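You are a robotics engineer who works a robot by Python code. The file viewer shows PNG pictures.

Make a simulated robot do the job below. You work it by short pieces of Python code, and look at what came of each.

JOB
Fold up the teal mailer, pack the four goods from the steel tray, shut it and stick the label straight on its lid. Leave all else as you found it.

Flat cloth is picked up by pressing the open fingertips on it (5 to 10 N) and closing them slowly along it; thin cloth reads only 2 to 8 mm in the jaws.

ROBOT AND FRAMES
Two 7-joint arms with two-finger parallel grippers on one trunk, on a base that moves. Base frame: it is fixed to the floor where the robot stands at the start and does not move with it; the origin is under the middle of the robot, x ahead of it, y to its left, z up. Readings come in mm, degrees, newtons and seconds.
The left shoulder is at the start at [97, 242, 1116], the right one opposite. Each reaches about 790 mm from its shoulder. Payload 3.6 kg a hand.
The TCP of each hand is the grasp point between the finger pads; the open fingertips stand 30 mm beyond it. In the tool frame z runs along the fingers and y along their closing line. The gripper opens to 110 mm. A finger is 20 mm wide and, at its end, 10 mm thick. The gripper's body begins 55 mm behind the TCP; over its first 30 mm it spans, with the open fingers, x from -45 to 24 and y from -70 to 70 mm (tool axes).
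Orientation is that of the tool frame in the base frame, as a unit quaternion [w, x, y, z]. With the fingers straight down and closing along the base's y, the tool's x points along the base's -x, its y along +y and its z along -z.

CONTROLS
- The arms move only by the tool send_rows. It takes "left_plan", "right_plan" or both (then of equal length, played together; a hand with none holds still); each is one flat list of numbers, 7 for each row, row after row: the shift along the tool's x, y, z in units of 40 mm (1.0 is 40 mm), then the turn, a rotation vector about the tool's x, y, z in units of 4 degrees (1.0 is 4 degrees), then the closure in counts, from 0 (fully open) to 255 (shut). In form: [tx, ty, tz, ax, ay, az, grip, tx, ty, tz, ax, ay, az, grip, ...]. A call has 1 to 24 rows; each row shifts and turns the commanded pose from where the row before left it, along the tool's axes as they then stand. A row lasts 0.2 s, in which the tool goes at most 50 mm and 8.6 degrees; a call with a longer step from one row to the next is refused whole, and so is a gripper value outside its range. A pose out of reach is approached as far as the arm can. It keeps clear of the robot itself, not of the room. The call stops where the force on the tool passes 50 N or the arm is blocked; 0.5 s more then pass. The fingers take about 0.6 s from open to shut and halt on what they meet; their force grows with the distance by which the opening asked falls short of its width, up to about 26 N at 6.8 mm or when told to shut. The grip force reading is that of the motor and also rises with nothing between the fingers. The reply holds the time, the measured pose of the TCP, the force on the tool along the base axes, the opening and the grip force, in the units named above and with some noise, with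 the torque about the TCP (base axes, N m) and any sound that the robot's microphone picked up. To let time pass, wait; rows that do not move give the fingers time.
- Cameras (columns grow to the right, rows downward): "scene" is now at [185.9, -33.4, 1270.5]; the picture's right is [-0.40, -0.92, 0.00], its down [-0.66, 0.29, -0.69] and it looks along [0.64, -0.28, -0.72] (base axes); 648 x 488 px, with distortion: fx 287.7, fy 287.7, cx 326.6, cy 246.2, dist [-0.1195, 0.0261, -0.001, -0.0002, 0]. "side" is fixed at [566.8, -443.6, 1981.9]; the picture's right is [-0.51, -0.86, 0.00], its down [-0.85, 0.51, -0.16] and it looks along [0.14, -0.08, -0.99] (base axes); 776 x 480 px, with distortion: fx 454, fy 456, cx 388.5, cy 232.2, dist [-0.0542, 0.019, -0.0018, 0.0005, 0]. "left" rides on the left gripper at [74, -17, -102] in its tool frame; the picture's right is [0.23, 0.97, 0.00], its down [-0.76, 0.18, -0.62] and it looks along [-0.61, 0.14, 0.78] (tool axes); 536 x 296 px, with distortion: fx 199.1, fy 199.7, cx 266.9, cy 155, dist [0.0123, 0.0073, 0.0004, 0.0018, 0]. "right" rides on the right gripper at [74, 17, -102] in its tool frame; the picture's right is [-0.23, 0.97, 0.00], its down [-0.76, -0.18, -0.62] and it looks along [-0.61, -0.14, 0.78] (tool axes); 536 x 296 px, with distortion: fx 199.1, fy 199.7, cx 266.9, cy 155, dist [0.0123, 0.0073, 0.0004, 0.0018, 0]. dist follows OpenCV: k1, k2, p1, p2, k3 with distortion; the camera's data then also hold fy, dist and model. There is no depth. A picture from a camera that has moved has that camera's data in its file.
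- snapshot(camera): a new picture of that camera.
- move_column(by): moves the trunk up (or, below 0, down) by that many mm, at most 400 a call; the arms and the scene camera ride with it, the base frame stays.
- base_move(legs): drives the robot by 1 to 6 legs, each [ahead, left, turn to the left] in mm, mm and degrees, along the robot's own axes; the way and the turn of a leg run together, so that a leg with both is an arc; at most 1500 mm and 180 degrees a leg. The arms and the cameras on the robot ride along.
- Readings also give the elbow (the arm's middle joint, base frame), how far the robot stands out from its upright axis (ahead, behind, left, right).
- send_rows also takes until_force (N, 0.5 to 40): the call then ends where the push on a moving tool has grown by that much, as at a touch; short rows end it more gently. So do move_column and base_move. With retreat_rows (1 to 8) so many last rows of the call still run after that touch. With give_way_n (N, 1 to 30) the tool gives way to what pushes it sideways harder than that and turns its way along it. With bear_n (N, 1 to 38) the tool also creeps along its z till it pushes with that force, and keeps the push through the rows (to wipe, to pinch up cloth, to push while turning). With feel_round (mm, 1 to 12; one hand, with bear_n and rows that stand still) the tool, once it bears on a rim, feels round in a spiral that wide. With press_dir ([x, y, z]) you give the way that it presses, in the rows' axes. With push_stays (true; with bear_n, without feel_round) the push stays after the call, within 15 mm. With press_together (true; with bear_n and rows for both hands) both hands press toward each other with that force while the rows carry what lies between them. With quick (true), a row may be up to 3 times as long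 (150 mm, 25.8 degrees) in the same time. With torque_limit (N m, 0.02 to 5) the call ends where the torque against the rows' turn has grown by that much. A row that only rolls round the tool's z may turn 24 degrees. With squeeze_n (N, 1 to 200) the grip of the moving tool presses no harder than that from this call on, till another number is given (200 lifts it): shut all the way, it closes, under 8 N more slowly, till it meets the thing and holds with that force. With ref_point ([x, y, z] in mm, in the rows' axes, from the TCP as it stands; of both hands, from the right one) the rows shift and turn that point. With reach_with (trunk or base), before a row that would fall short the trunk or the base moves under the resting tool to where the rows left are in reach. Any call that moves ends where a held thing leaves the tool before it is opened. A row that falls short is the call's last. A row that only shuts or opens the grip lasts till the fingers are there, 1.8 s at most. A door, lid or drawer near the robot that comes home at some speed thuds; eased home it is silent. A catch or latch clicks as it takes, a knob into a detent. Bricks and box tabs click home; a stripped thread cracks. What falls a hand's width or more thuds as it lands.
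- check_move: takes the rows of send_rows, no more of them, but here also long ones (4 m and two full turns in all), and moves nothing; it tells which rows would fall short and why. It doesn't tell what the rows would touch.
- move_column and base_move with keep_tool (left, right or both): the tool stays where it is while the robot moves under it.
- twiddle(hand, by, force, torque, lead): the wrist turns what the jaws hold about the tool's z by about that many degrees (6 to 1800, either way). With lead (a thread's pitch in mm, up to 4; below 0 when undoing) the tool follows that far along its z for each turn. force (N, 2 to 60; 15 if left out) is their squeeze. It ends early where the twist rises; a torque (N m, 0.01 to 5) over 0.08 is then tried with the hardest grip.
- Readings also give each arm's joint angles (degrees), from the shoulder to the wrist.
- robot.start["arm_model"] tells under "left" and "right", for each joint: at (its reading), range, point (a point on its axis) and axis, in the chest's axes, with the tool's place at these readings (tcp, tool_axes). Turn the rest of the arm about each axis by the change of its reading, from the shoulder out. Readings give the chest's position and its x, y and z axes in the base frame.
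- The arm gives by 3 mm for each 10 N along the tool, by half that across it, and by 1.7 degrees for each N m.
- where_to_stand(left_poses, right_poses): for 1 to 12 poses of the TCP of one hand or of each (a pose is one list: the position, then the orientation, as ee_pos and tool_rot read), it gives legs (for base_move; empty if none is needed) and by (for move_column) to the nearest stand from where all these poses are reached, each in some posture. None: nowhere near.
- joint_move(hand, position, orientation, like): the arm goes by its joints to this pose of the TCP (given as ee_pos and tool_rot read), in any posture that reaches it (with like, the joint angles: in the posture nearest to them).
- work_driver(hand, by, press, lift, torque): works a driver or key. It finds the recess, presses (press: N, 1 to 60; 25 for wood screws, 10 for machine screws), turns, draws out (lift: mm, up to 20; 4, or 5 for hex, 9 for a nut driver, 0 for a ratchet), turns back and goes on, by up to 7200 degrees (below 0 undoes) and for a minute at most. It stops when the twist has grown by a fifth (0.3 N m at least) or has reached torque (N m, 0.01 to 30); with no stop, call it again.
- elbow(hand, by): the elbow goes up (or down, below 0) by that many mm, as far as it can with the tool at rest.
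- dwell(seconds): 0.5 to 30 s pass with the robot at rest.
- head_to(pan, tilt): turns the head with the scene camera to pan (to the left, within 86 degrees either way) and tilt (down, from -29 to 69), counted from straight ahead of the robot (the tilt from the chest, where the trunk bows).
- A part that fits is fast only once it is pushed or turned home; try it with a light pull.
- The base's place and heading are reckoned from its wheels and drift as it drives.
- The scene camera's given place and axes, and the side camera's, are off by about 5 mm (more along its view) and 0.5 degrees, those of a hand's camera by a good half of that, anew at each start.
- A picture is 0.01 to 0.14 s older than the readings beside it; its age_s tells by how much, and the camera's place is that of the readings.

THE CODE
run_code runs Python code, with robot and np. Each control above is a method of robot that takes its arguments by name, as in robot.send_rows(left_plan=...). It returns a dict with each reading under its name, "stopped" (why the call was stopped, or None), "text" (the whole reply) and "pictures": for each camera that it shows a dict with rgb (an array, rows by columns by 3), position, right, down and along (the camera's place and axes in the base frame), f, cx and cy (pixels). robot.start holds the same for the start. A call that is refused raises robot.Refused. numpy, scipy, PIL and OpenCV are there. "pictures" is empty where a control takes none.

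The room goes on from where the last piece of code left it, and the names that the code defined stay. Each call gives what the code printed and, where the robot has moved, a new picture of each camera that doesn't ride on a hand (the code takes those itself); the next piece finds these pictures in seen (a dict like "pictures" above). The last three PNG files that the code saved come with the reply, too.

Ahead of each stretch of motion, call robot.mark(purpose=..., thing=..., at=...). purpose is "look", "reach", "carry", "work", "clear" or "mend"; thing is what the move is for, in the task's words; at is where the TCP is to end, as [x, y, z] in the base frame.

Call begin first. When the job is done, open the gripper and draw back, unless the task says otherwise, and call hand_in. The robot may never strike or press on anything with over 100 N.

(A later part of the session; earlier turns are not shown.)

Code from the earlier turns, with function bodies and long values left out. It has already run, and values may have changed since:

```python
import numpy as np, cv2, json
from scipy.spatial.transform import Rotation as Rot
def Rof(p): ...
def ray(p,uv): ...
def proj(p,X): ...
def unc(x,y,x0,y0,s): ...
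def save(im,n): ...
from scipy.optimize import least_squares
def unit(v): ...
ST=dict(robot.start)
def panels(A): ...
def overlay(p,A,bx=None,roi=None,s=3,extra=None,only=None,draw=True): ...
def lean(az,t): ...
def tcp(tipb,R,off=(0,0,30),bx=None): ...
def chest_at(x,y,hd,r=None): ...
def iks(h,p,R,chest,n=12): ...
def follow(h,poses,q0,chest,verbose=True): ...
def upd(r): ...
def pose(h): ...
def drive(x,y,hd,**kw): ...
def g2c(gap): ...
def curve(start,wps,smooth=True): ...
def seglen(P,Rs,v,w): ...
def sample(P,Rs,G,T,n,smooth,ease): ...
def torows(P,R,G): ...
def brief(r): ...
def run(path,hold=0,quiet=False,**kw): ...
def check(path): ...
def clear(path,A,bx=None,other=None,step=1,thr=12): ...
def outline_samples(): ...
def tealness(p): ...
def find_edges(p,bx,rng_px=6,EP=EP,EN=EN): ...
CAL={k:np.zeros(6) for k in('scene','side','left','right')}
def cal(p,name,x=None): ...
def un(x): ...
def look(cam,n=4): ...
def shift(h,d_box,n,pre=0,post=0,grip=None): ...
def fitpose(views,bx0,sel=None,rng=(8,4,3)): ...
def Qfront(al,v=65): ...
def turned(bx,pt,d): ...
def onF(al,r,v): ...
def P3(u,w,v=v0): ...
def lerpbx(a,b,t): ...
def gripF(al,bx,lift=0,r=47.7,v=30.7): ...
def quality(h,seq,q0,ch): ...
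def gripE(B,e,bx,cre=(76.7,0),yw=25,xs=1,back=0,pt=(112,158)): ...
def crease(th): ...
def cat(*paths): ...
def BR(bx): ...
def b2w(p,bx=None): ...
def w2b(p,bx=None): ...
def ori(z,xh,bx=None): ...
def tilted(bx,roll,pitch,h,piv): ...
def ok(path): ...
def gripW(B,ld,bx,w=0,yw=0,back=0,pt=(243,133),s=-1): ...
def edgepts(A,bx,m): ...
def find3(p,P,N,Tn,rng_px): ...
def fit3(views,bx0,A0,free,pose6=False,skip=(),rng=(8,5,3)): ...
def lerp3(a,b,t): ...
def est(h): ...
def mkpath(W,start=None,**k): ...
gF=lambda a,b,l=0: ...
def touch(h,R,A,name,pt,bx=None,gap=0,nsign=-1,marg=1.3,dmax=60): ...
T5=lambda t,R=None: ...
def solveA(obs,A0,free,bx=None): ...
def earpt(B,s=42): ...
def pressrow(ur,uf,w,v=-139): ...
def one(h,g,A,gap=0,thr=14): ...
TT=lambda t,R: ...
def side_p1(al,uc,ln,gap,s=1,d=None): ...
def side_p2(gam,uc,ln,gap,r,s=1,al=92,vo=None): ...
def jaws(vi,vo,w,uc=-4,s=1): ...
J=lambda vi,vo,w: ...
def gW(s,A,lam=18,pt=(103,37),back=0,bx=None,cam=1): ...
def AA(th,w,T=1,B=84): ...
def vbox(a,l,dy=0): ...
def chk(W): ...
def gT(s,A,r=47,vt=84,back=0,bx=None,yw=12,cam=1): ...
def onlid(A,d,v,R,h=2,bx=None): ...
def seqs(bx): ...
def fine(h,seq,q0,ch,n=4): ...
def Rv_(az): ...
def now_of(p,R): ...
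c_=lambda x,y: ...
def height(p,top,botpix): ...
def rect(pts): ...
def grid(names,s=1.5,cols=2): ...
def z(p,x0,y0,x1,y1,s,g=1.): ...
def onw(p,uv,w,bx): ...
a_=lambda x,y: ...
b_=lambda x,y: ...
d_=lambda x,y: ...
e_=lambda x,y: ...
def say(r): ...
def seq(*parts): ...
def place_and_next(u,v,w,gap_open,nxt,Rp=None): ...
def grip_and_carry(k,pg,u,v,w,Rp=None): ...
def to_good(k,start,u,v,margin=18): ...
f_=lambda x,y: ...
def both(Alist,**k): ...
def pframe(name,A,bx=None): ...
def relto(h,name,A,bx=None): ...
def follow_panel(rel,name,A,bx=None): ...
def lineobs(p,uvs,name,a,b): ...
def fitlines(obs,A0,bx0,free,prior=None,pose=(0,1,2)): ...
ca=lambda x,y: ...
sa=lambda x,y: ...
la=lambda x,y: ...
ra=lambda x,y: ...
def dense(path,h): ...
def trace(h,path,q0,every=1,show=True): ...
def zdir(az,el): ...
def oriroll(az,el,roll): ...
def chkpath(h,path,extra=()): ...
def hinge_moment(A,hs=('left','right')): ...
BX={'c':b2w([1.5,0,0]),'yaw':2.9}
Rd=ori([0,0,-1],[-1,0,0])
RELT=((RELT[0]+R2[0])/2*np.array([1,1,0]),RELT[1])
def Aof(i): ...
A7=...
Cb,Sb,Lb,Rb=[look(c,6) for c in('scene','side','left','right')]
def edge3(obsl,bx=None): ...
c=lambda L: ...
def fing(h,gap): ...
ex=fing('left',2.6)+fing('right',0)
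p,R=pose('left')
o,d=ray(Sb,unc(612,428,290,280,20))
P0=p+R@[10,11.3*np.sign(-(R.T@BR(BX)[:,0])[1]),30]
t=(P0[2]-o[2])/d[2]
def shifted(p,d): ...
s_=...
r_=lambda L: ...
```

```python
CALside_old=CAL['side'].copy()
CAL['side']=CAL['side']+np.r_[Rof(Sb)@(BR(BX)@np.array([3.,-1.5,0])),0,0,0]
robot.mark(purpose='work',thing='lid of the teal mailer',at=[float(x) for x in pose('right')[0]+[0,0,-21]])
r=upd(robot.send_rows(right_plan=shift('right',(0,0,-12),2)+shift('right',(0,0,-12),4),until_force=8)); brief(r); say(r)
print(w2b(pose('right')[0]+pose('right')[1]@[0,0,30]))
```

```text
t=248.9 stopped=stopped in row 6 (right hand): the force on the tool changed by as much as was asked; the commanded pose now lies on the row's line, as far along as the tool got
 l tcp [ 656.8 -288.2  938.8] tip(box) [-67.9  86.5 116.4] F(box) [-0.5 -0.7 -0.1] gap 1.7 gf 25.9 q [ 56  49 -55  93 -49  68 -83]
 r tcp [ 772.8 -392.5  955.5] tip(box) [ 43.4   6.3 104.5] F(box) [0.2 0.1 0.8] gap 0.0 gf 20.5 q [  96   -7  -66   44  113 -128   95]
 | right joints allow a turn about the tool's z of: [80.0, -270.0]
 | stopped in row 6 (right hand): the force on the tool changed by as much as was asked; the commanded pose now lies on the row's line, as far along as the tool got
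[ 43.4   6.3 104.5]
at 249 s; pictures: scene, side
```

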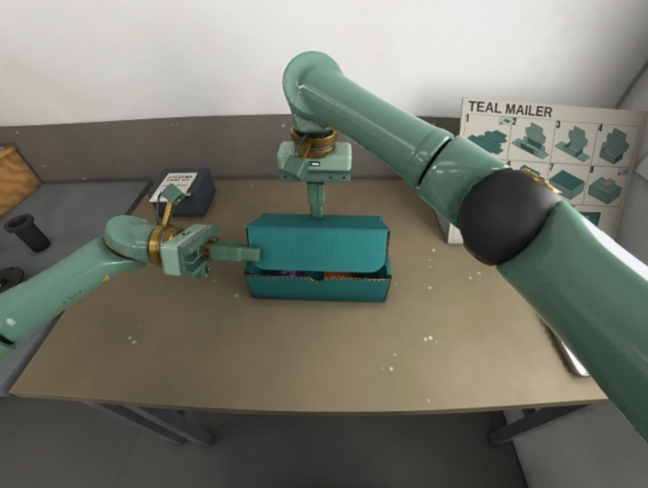

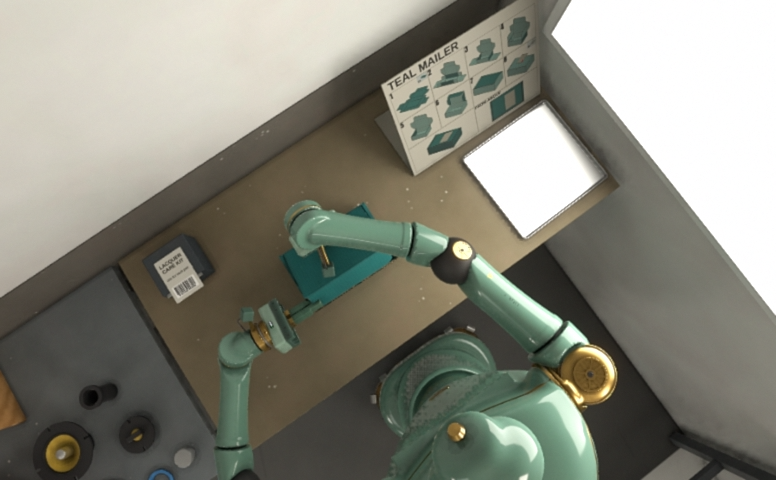

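```python
def lidpt(A,d,v,press,R=None):
    Rp,t,_=panels(A)['lid']; q=Rp@np.array([151.5+d,v,-1.3])+t
    return TT(q+[10,0,-press],Rd if R is None else R)
Rr=pose('right')[1]; print(np.round(BR(BX).T@Rr,2), np.round(BR(BX).T@Rd,2))
A8=AA(28.5,88.5,100,87)
L1=follow_panel(RELT,'T',A8); pl=pose('left'); pr=pose('right')
P=seq(({'left':[pl],'right':[(pr[0]+[0,0,-5],pr[1])]},dict(n=2,ease=False)),
      ({'left':[L1],'right':[lidpt(A8,49,6,4.0,Rr)]},dict(n=7)))
print(w2b(L1[0]),w2b(P['right'][0][-1]+Rr@[0,0,30]), ok(P))
clear(P,A8,thr=6)
robot.mark(purpose='work',thing='tuck flap of the teal mailer',at=[float(x) for x in L1[0]])
r=run(P,hold=2); say(r)
Cb,Sb,Lb,Rb=[look(c,6) for c in('scene','side','left','right')]
save(overlay(Cb,A8,roi=(228,198,406,316),s=6,only=['lid','T','F']),'a.png')
save(z(Sb,263,235,412,325,9,0.7),'b.png')
save(overlay(Lb,A8,roi=(0,0,536,296),s=3,only=['lid','T','F','wL','oL']),'c.png')
print(ST['left_wrist_torque'],w2b(L1[0])-w2b(pose('left')[0]))
```

```text
[[-1.  0.  0.]
 [ 0.  1. -0.]
 [-0. -0. -1.]] [[-1.  0.  0.]
 [-0.  1.  0.]
 [ 0.  0. -1.]]
rows 9 check: every row is in reach
[-63.7 116.7 108.8] [48.2  6.  95.2] True
near: {('l', 'fing', 'T'): (0.0, 0), ('l', 'fing', 'wL'): (0.9, 9), ('r', 'fing', 'lid'): (0.0, 5)}
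t=251.7 stopped=None
 l tcp [ 658.8 -286.2  930.1] tip(box) [-65.6  88.4 107.6] F(box) [-3.4  2.   0.3] gap 1.7 gf 25.4 q [ 55  48 -54  91 -50  69 -92]
 r tcp [ 776.9 -392.   949.4] tip(box) [47.4  6.7 98.4] F(box) [ 1.  -0.7  8.9] gap 0.0 gf 20.2 q [  96   -8  -66   41  111 -126   92]
 | left_mean force: [-0.94, -0.23, 0.18]
 | right_mean force: [-0.88, 0.27, 9.17]
 | left joints allow a turn about the tool's z of: [90.0, -320.0]
 | right joints allow a turn about the tool's z of: [80.0, -260.0]
roi (228, 198, 406, 316) s 6
roi (0, 0, 536, 296) s 3
[0.26, 0.14, -0.08] [ 1.4 -1.7 -0.3]
at 252 s; pictures: scene, side, a.png, b.png, c.png
```

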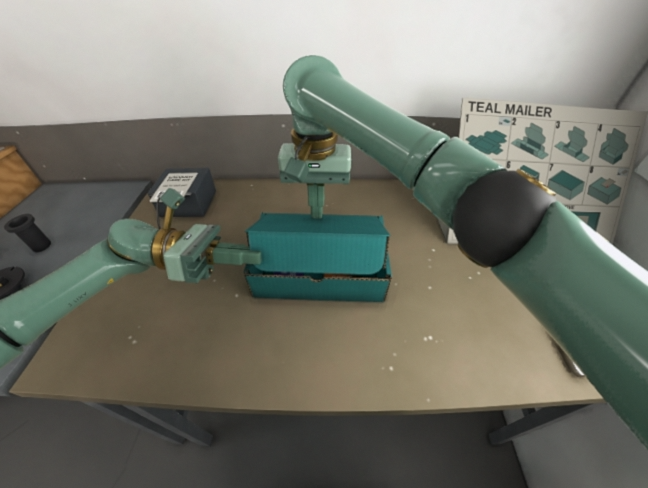

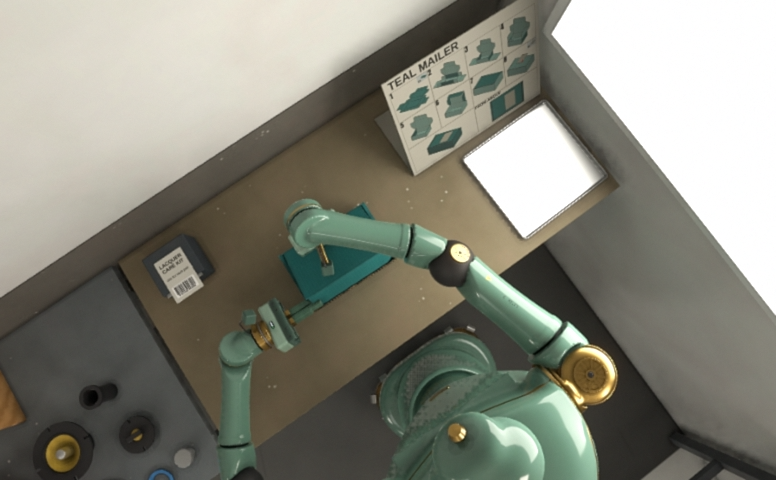

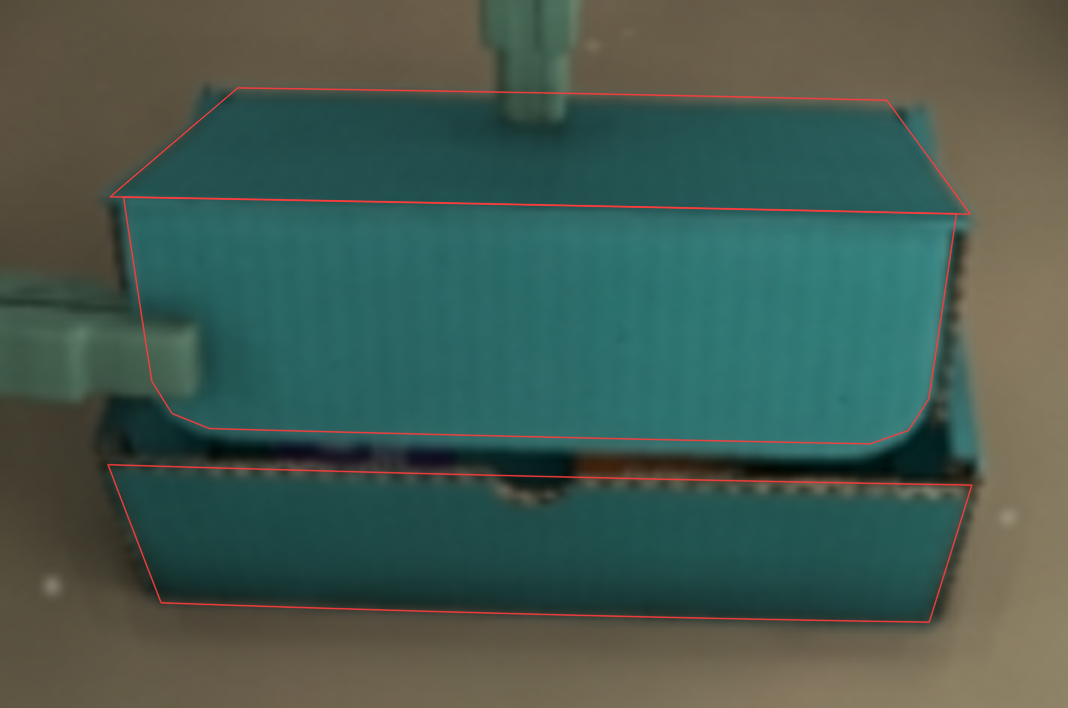

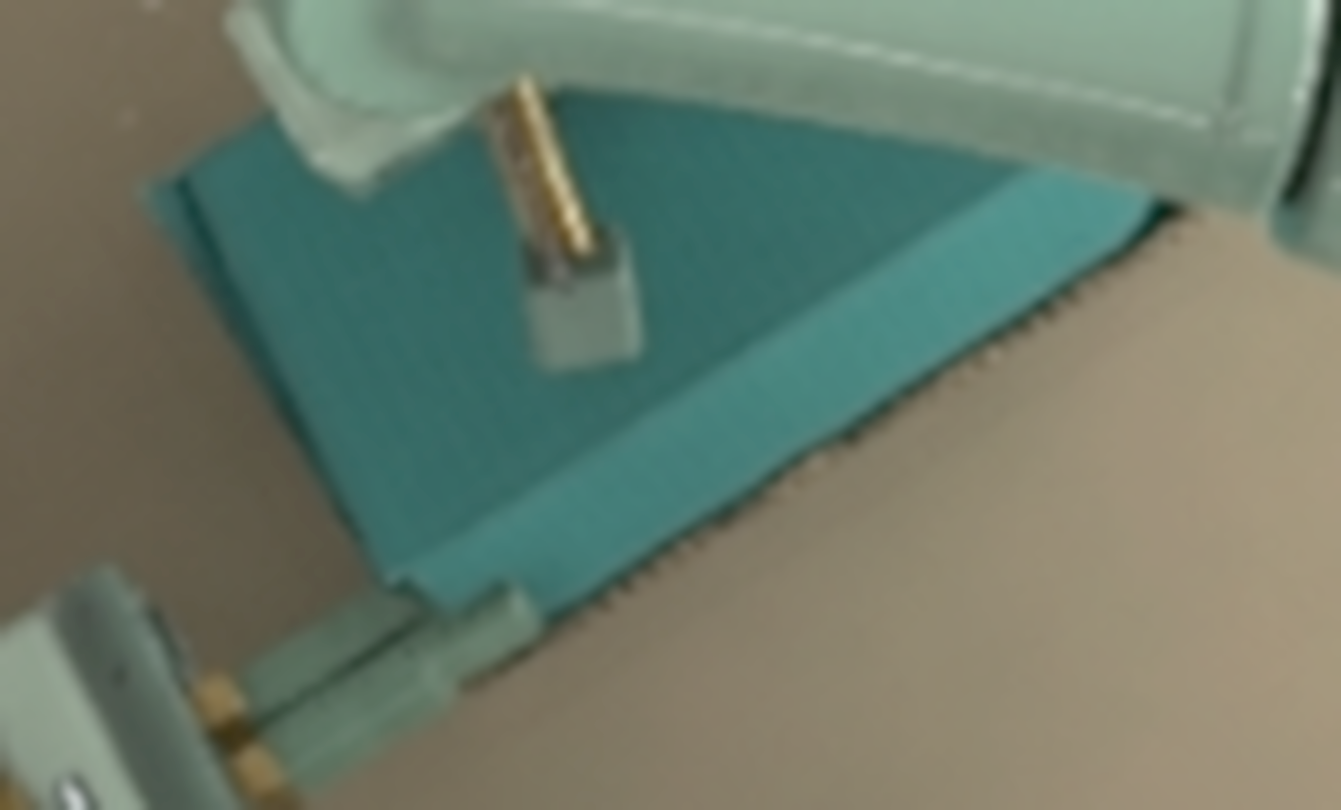

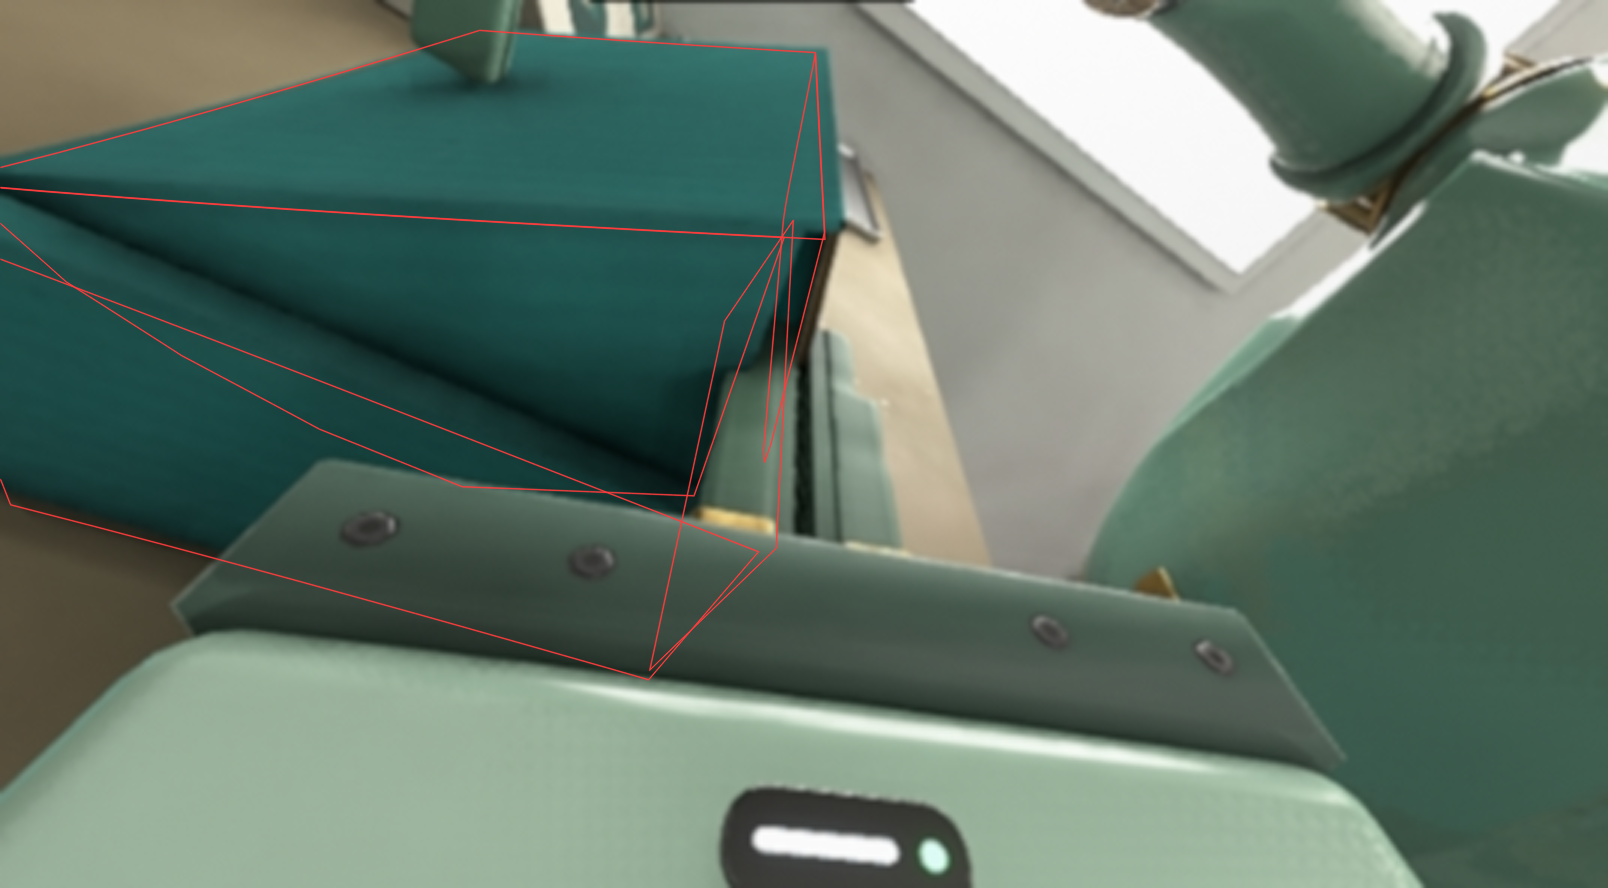

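```python
c=lambda L:[(Cb,unc(x,y,228,198,6)) for x,y in L]
s_=lambda L:[(Sb,unc(x,y,263,235,9)) for x,y in L]
print('tip',edge3(c([(250,443),(550,450),(850,457)])+s_([(560,607),(850,420),(1110,252)])))
print('crease',edge3(c([(130,203),(540,212),(950,222)])+s_([(420,570),(720,368),(1020,175)])))
print('front top',edge3(c([(150,468),(450,476),(650,484),(940,492)])+s_([(600,600),(850,437),(1050,310)])))
print('hinge',edge3(c([(240,93),(880,106)])+s_([(185,172),(265,120)])))
print('hand',relto('left','T',A8)[0], Rot.from_matrix(relto('left','T',A8)[1].T@RELT[1]).as_rotvec(degrees=True))
# profile across the tip edge in the side picture
def prof(p,w,us,vs=np.linspace(-90,60,80)):
    out=[]
    for u in us:
        uv=proj(p,np.array([b2w([u,v,w]) for v in vs])); 
        im=p['rgb'].astype(np.float32); val=cv2.remap(im,uv[:,0].astype(np.float32)[None],uv[:,1].astype(np.float32)[None],cv2.INTER_LINEAR)[0]
        out.append((u,val.mean(0).round(0),val.std(0).mean().round(1)))
    return out
for x in prof(Sb,77,np.arange(-88,-68,1.)): print(x)
```

```text
tip (array([-77.7,  80.7]), array([ 0. , -0.1,  0.1, -1.1,  0. ,  1. ]))
crease (array([-55.1, 147.3]), array([-0.3, -0. ,  0.3,  0.2, -0.6,  0.4]))
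front top (array([-81.1,  71.7]), array([-0.5, -0.6,  0.3,  0.9, -0.8, -0.2,  1. ]))
hinge (array([76.6, 75.4]), array([-0.1,  0.1,  0. , -0. ]))
hand [341.2 118.4  -1.4] [-0.3  0.1 -0.1]
(np.float64(-88.0), array([102.,  93.,  72.], dtype=float32), np.float32(5.8))
(np.float64(-87.0), array([100.,  91.,  70.], dtype=float32), np.float32(5.2))
(np.float64(-86.0), array([97., 88., 68.], dtype=float32), np.float32(4.4))
(np.float64(-85.0), array([92., 83., 64.], dtype=float32), np.float32(4.5))
(np.float64(-84.0), array([84., 78., 59.], dtype=float32), np.float32(5.7))
(np.float64(-83.0), array([75., 71., 54.], dtype=float32), np.float32(7.2))
(np.float64(-82.0), array([65., 65., 50.], dtype=float32), np.float32(8.6))
(np.float64(-81.0), array([53., 59., 46.], dtype=float32), np.float32(8.5))
(np.float64(-80.0), array([44., 57., 45.], dtype=float32), np.float32(6.6))
(np.float64(-79.0), array([39., 60., 50.], dtype=float32), np.float32(5.8))
(np.float64(-78.0), array([40., 69., 61.], dtype=float32), np.float32(7.6))
(np.float64(-77.0), array([44., 81., 74.], dtype=float32), np.float32(8.9))
(np.float64(-76.0), array([48., 92., 85.], dtype=float32), np.float32(8.6))
(np.float64(-75.0), array([49., 99., 92.], dtype=float32), np.float32(7.4))
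(np.float64(-74.0), array([ 49., 102.,  96.], dtype=float32), np.float32(6.5))
(np.float64(-73.0), array([ 47., 103.,  97.], dtype=float32), np.float32(6.1))
(np.float64(-72.0), array([ 46., 103.,  97.], dtype=float32), np.float32(6.1))
(np.float64(-71.0), array([ 45., 103.,  97.], dtype=float32), np.float32(6.1))
(np.float64(-70.0), array([ 44., 103.,  97.], dtype=float32), np.float32(6.2))
(np.float64(-69.0), array([ 44., 103.,  97.], dtype=float32), np.float32(6.3))
at 252 s; pictures: none, as the robot has not moved
```

```python
A9=AA(23,88.5,100.3,87)
L2=follow_panel(RELT,'T',A9); L2=(L2[0]+BR(BX)@[0.8,0,0],L2[1])
Lm=follow_panel(RELT,'T',AA(26,88.5,100.3,87)); Lm=(Lm[0]+BR(BX)@[1.0,0,0],Lm[1])
P=mkpath({'left':[Lm,L2],'right':[lidpt(AA(26,88.5,100.3,87),49,6,4.3,Rr),lidpt(A9,49,6,4.5,Rr)]},n=6)
print(ok(P)); clear(P,A9,thr=6)
robot.mark(purpose='work',thing='tuck flap of the teal mailer',at=[float(x) for x in L2[0]])
r=run(P,hold=2,until_force=9); say(r)
Cb,Sb,Lb,Rb=[look(c,6) for c in('scene','side','left','right')]
save(overlay(Cb,A9,roi=(228,198,406,316),s=6,draw=False),'a.png')
save(z(Sb,263,235,412,325,9,0.7),'b.png')
save(overlay(Lb,A9,roi=(0,0,536,296),s=3,only=['lid','T','F','wL','oL']),'c.png')
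print(ST['left_wrist_torque'],w2b(L2[0])-w2b(pose('left')[0]))
```

```text
rows 6 check: every row is in reach
True
near: {('l', 'fing', 'T'): (0.0, 0), ('l', 'fing', 'wL'): (0.4, 0), ('r', 'fing', 'lid'): (0.0, 4)}
t=253.5 stopped=None
 l tcp [ 657.6 -285.5  917.8] tip(box) [-66.9  89.2  95.4] F(box) [-3.4  3.4 -0.3] gap 1.7 gf 25.5 q [ 54  47 -54  89 -52  70 -99]
 r tcp [ 775.8 -393.4  946.1] tip(box) [46.3  5.3 95.1] F(box) [ 1.8 -1.1 10.9] gap 0.0 gf 20.3 q [  95   -8  -66   42  111 -126   92]
 | left_mean force: [-3.55, 3.11, -0.26]
 | right_mean force: [1.55, -1.14, 11.68]
 | left joints allow a turn about the tool's z of: [80.0, -320.0]
 | right joints allow a turn about the tool's z of: [80.0, -260.0]
roi (228, 198, 406, 316) s 6
roi (0, 0, 536, 296) s 3
[0.22, 0.08, -0.04] [ 1.  -2.5 -2. ]
at 254 s; pictures: scene, side, a.png, b.png, c.png
```

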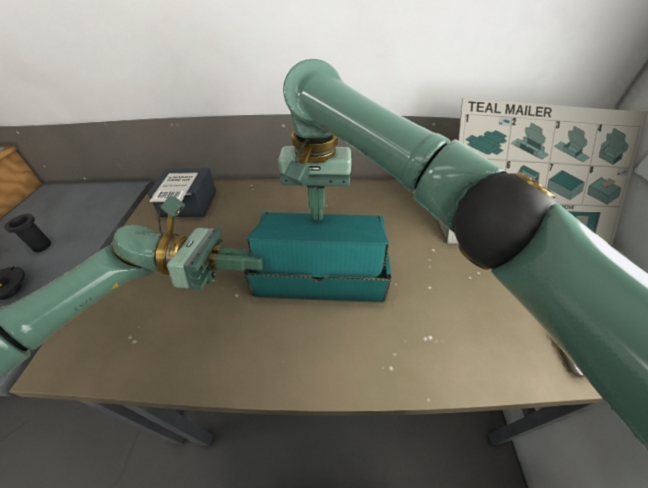

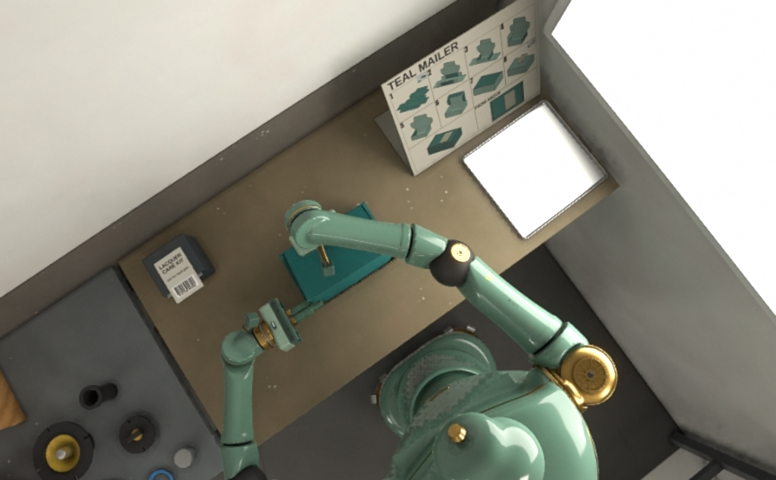

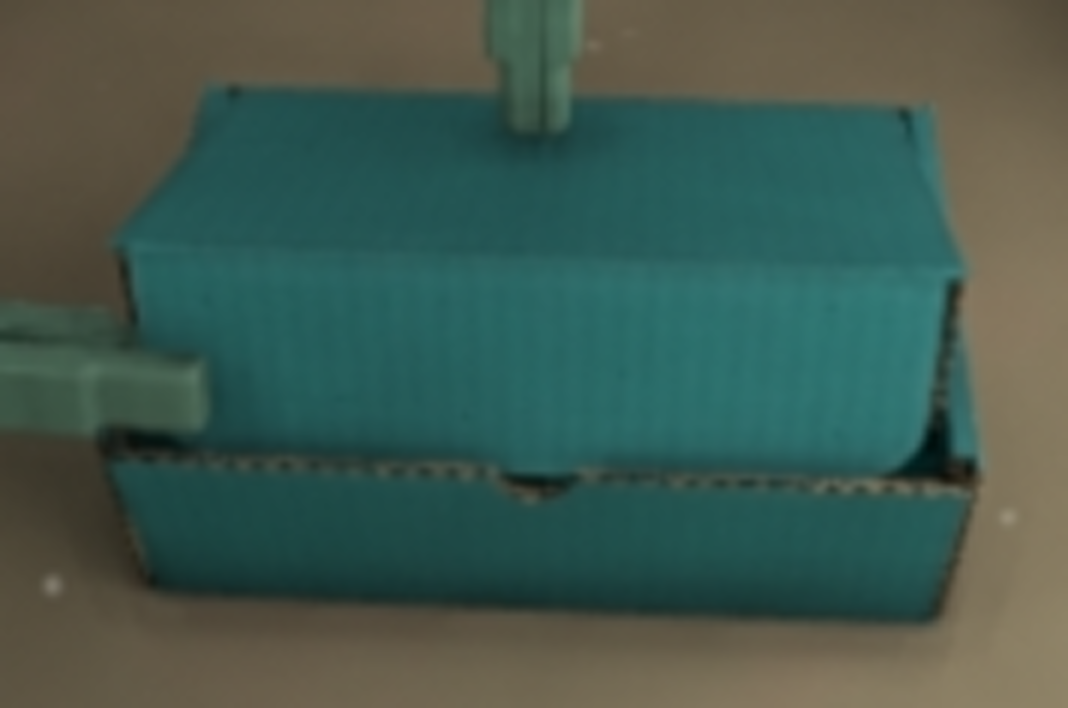

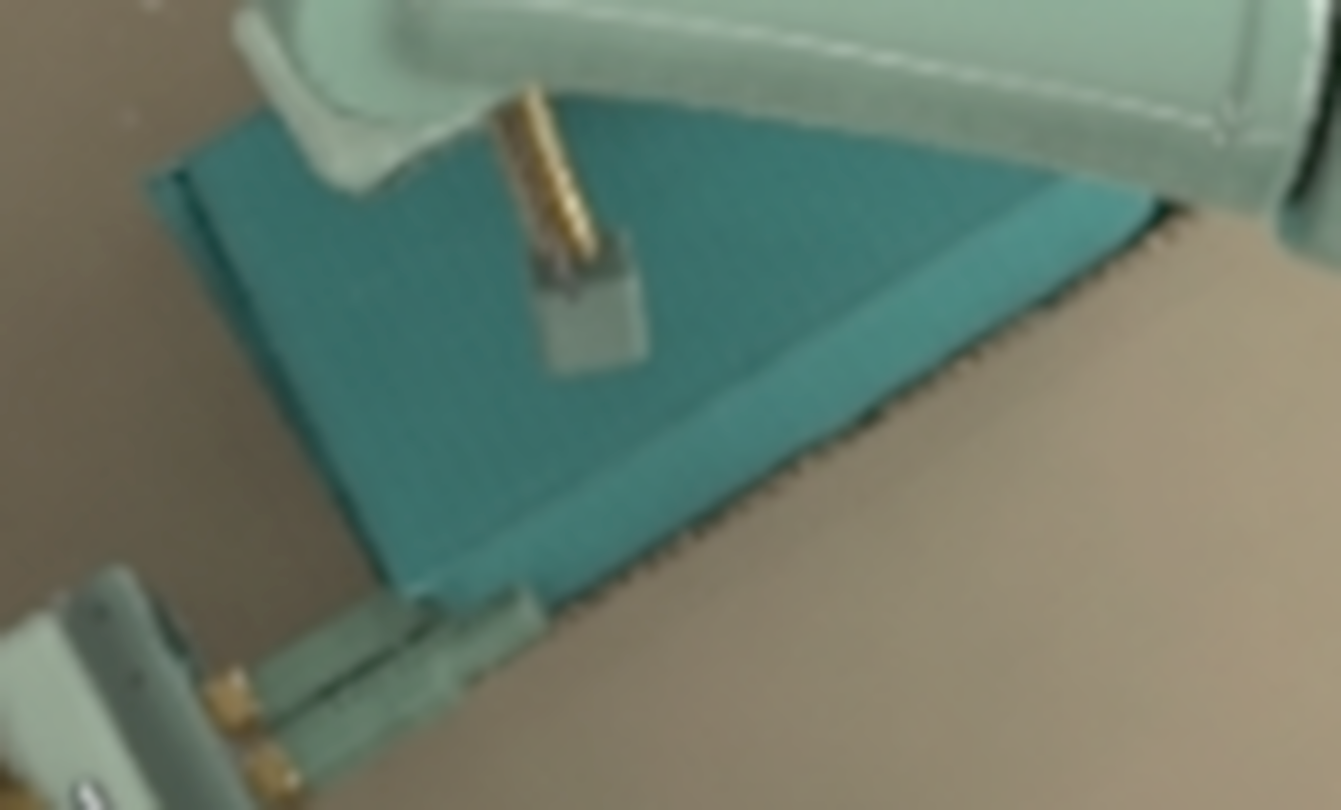

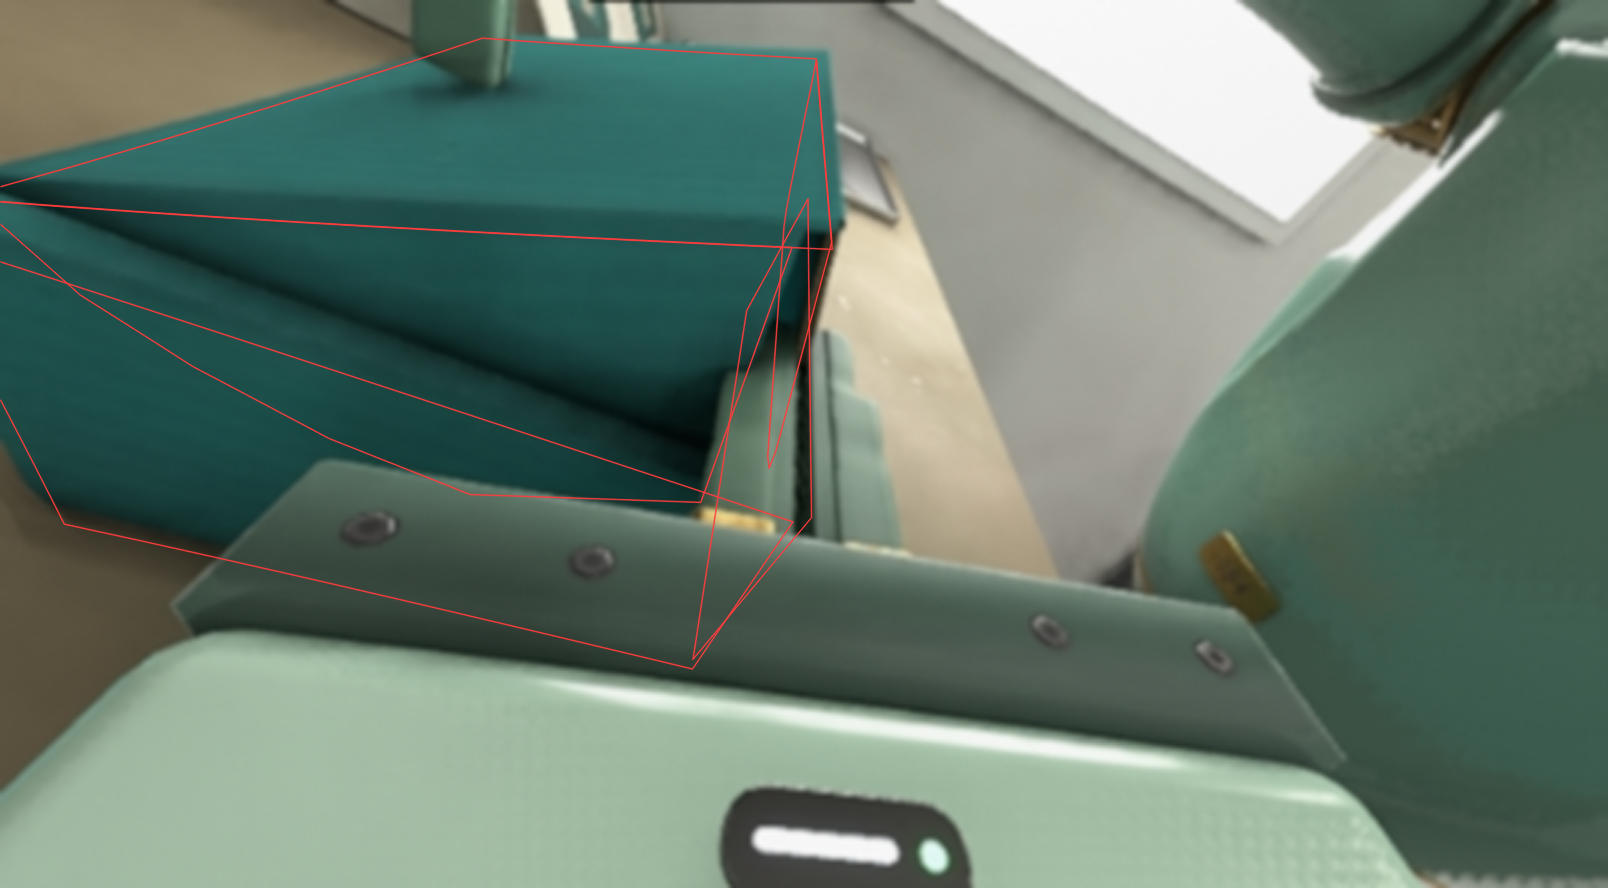

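```python
pl,Rl,gl=est('left'); pr,Rr_,gr=est('right'); Bm=BR(BX)
p1=pl+Bm@[-1.2,1.5,-2.5]; p2=p1+Bm@[-3.5,0,0.5]; p3=p2+Bm@[-2,42,4]
r1=pr+[0,0,-1.5]
go=g2c(9)
P=seq(({'left':[(p1,Rl)],'right':[(r1,Rr_)]},dict(n=2,ease=False)),
      ({'left':[(p2,Rl,go)],'right':[(r1,Rr_)]},dict(n=2,ease=False)),
      ({'left':[(p2,Rl,go)],'right':[(r1,Rr_)]},dict(n=1,ease=False)),
      ({'left':[(p3,Rl,go)],'right':[(r1,Rr_)]},dict(n=4)))
print(P['left'][2],ok(P))
robot.mark(purpose='clear',thing='tuck flap of the teal mailer',at=[float(x) for x in p3])
r=run(P); say(r)
Cb,Sb,Lb,Rb=[look(c,6) for c in('scene','side','left','right')]
save(overlay(Cb,A9,roi=(228,198,406,316),s=6,draw=False),'a.png')
save(z(Sb,263,235,412,325,9,0.7),'b.png')
save(overlay(Lb,A9,roi=(0,0,536,296),s=3,draw=False),'c.png')
```

```text
rows 9 check: every row is in reach
[255.  255.  255.  244.6 234.1 234.1 234.1 234.1 234.1 234.1] True
t=255.8 stopped=None
 l tcp [ 651.5 -245.   918.8] tip(box) [-70.9 129.9  96.4] F(box) [-0.1 -0.1 -0.8] gap 9.8 gf 0.1 q [  52   52  -52   88  -50   76 -104]
 r tcp [ 775.9 -392.4  942.3] tip(box) [46.4  6.3 91.3] F(box) [-1.2  0.7  5.4] gap 0.0 gf 20.3 q [  95   -8  -66   42  111 -126   93]
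 | left joints allow a turn about the tool's z of: [70.0, -320.0]
 | right joints allow a turn about the tool's z of: [80.0, -260.0]
roi (228, 198, 406, 316) s 6
roi (0, 0, 536, 296) s 3
at 256 s; pictures: scene, side, a.png, b.png, c.png
```

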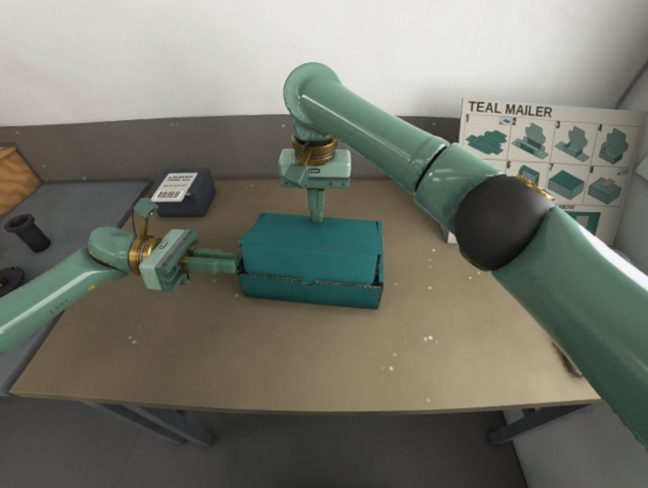

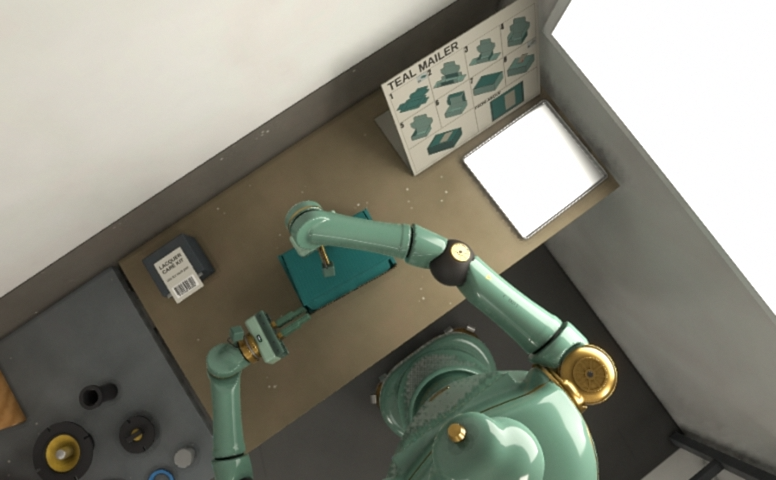

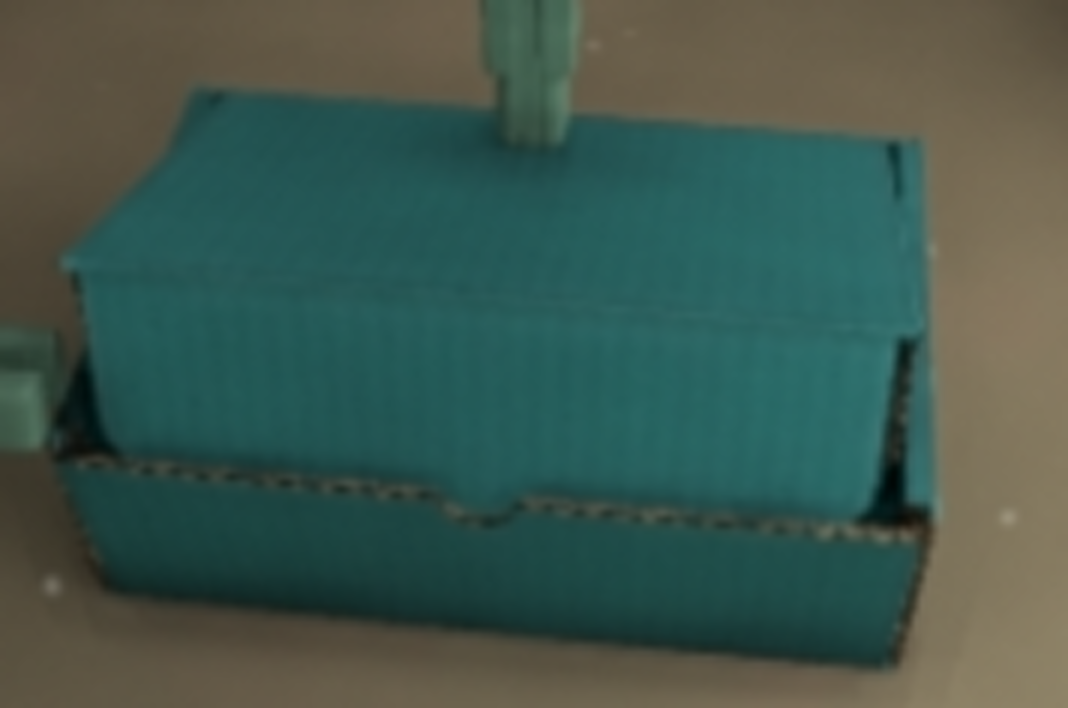

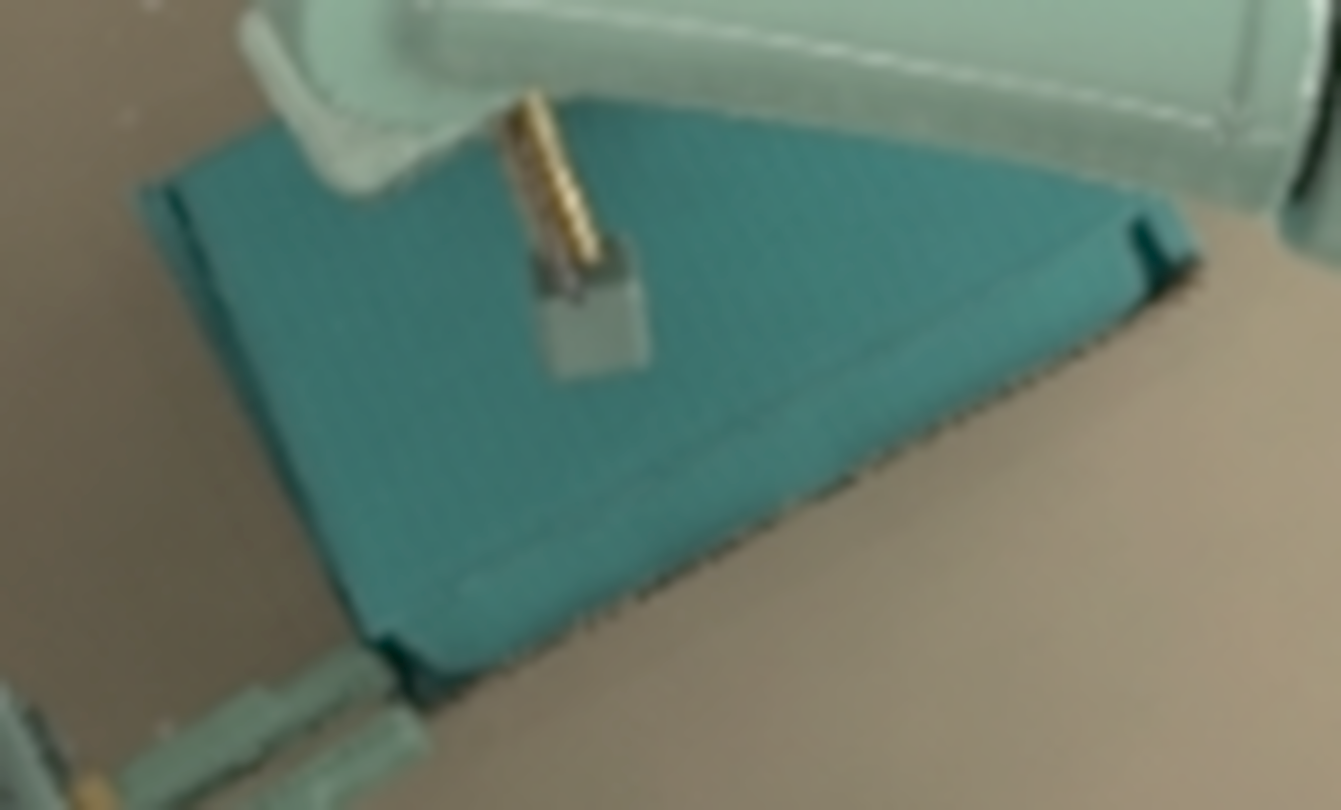

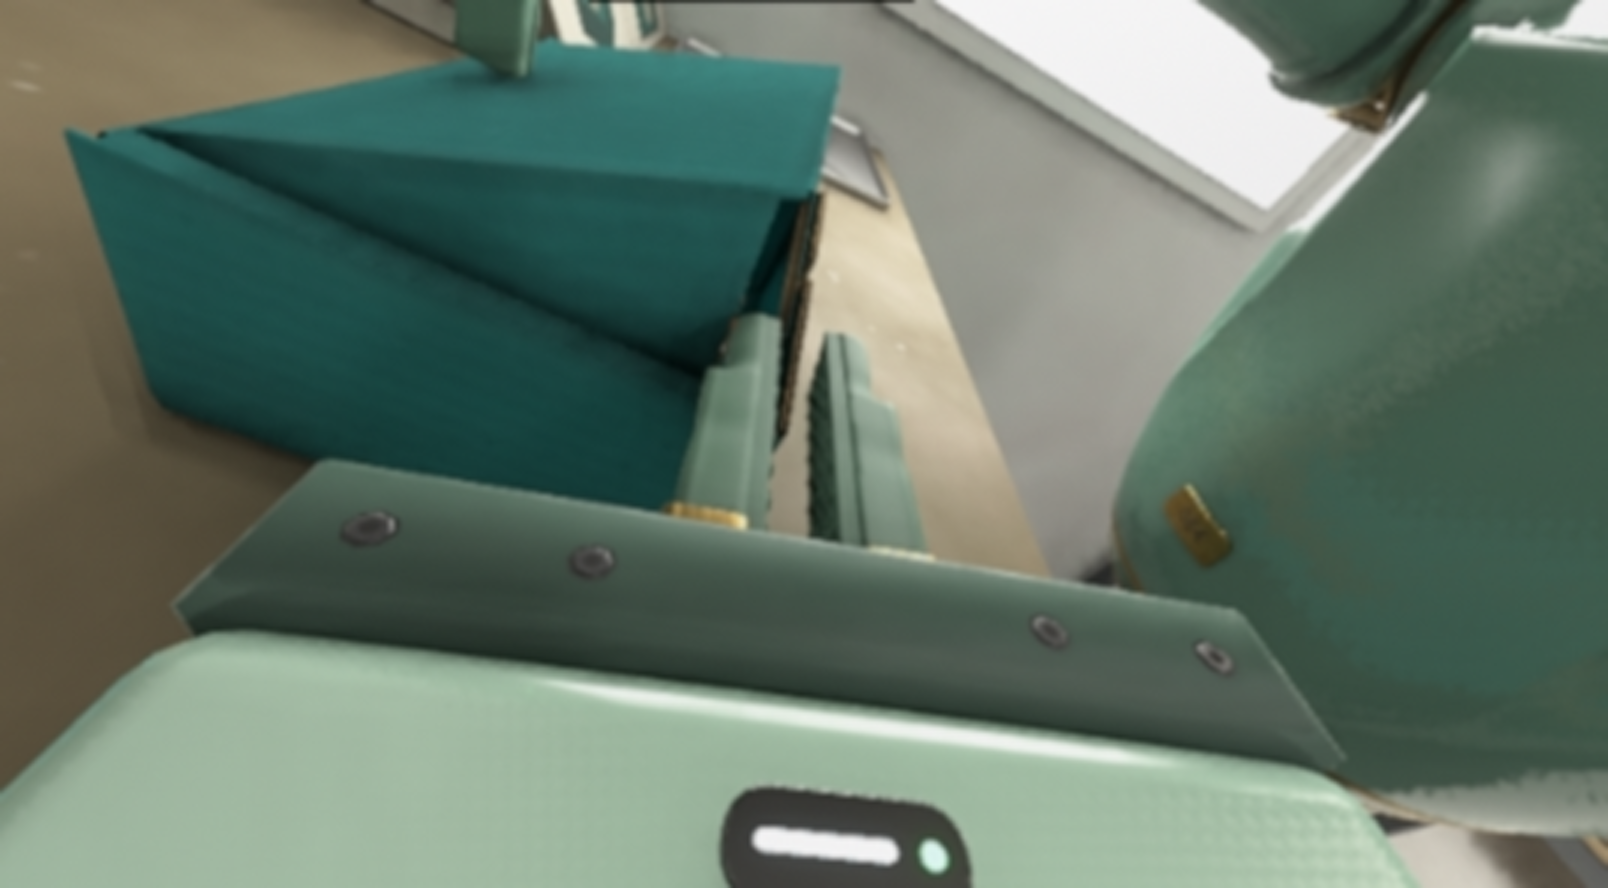

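```python
c=lambda L:[unc(x,y,228,198,6) for x,y in L]
s_=lambda L:[unc(x,y,263,235,9) for x,y in L]
l_=lambda L:[unc(x,y,0,0,3) for x,y in L]
obs=lineobs(Cb,c([(125,591),(500,626),(880,664)]),'F',(-76.7,-117,-1.3),(-76.7,117,-1.3))
obs+=lineobs(Cb,c([(90,462),(420,492),(560,505),(900,536)]),'F',(-150.5,-117),(-150.5,117))
obs+=lineobs(Sb,s_([(470,686),(800,506),(1150,302)]),'F',(-150.5,-117),(-150.5,117))
obs+=lineobs(Cb,c([(230,90),(880,140)]),'lid',(151.5,-100,-1.3),(151.5,100,-1.3))
obs+=lineobs(Sb,s_([(185,175),(260,135)]),'lid',(151.5,-100,-1.3),(151.5,100,-1.3))
obs+=lineobs(Cb,c([(100,265),(500,296),(880,331)]),'lid',(301.5,-100,-1.3),(301.5,100,-1.3))
obs+=lineobs(Sb,s_([(440,590),(750,420),(1080,236)]),'lid',(301.5,-100,-1.3),(301.5,100,-1.3))
obs+=lineobs(Cb,c([(190,95),(70,390)]),'oL',(-77,196.5,-1.3),(77,196.5,-1.3))
obs+=lineobs(Cb,c([(922,160),(936,480)]),'oR',(-77,-196.5,-1.3),(77,-196.5,-1.3))
obs+=lineobs(Sb,s_([(143,205),(250,410)]),'oL',(-77,196.5,-1.3),(77,196.5,-1.3))
A10,BX2=fitlines(obs,AA(20,88.5,95,88),dict(BX,yaw=-3),['B','lid','F'])
save(overlay(Cb,A10,BX2,roi=(228,198,406,316),s=6,only=['lid','T','F','oL','oR']),'a.png')
save(overlay(Sb,A10,BX2,roi=(263,195,412,325),s=8,only=['lid','T','F','oL','oR']),'b.png')
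save(overlay(Lb,A10,BX2,roi=(0,0,536,296),s=3,only=['lid','T','F','oL','oR']),'c.png')
```

```text
c [ 725.4 -393.9  821. ] yaw -1.6 {'B': 93.2, 'lid': 64.4, 'F': 83.8} theta 22.3 
res [ 0.1 -0.6  0.7  0.1 -0.   0.1  0.8 -0.1  0.7 -1.4 -0.3  1.1  1.2  1.5  0.5  0.4  1.7 -1.9 -1.5 -1.7  0.6 -0.1  1.4  1.1 -1.3 -1.6]
roi (228, 198, 406, 316) s 6
roi (263, 195, 412, 325) s 8
roi (0, 0, 536, 296) s 3
at 256 s; pictures: a.png, b.png, c.png
```

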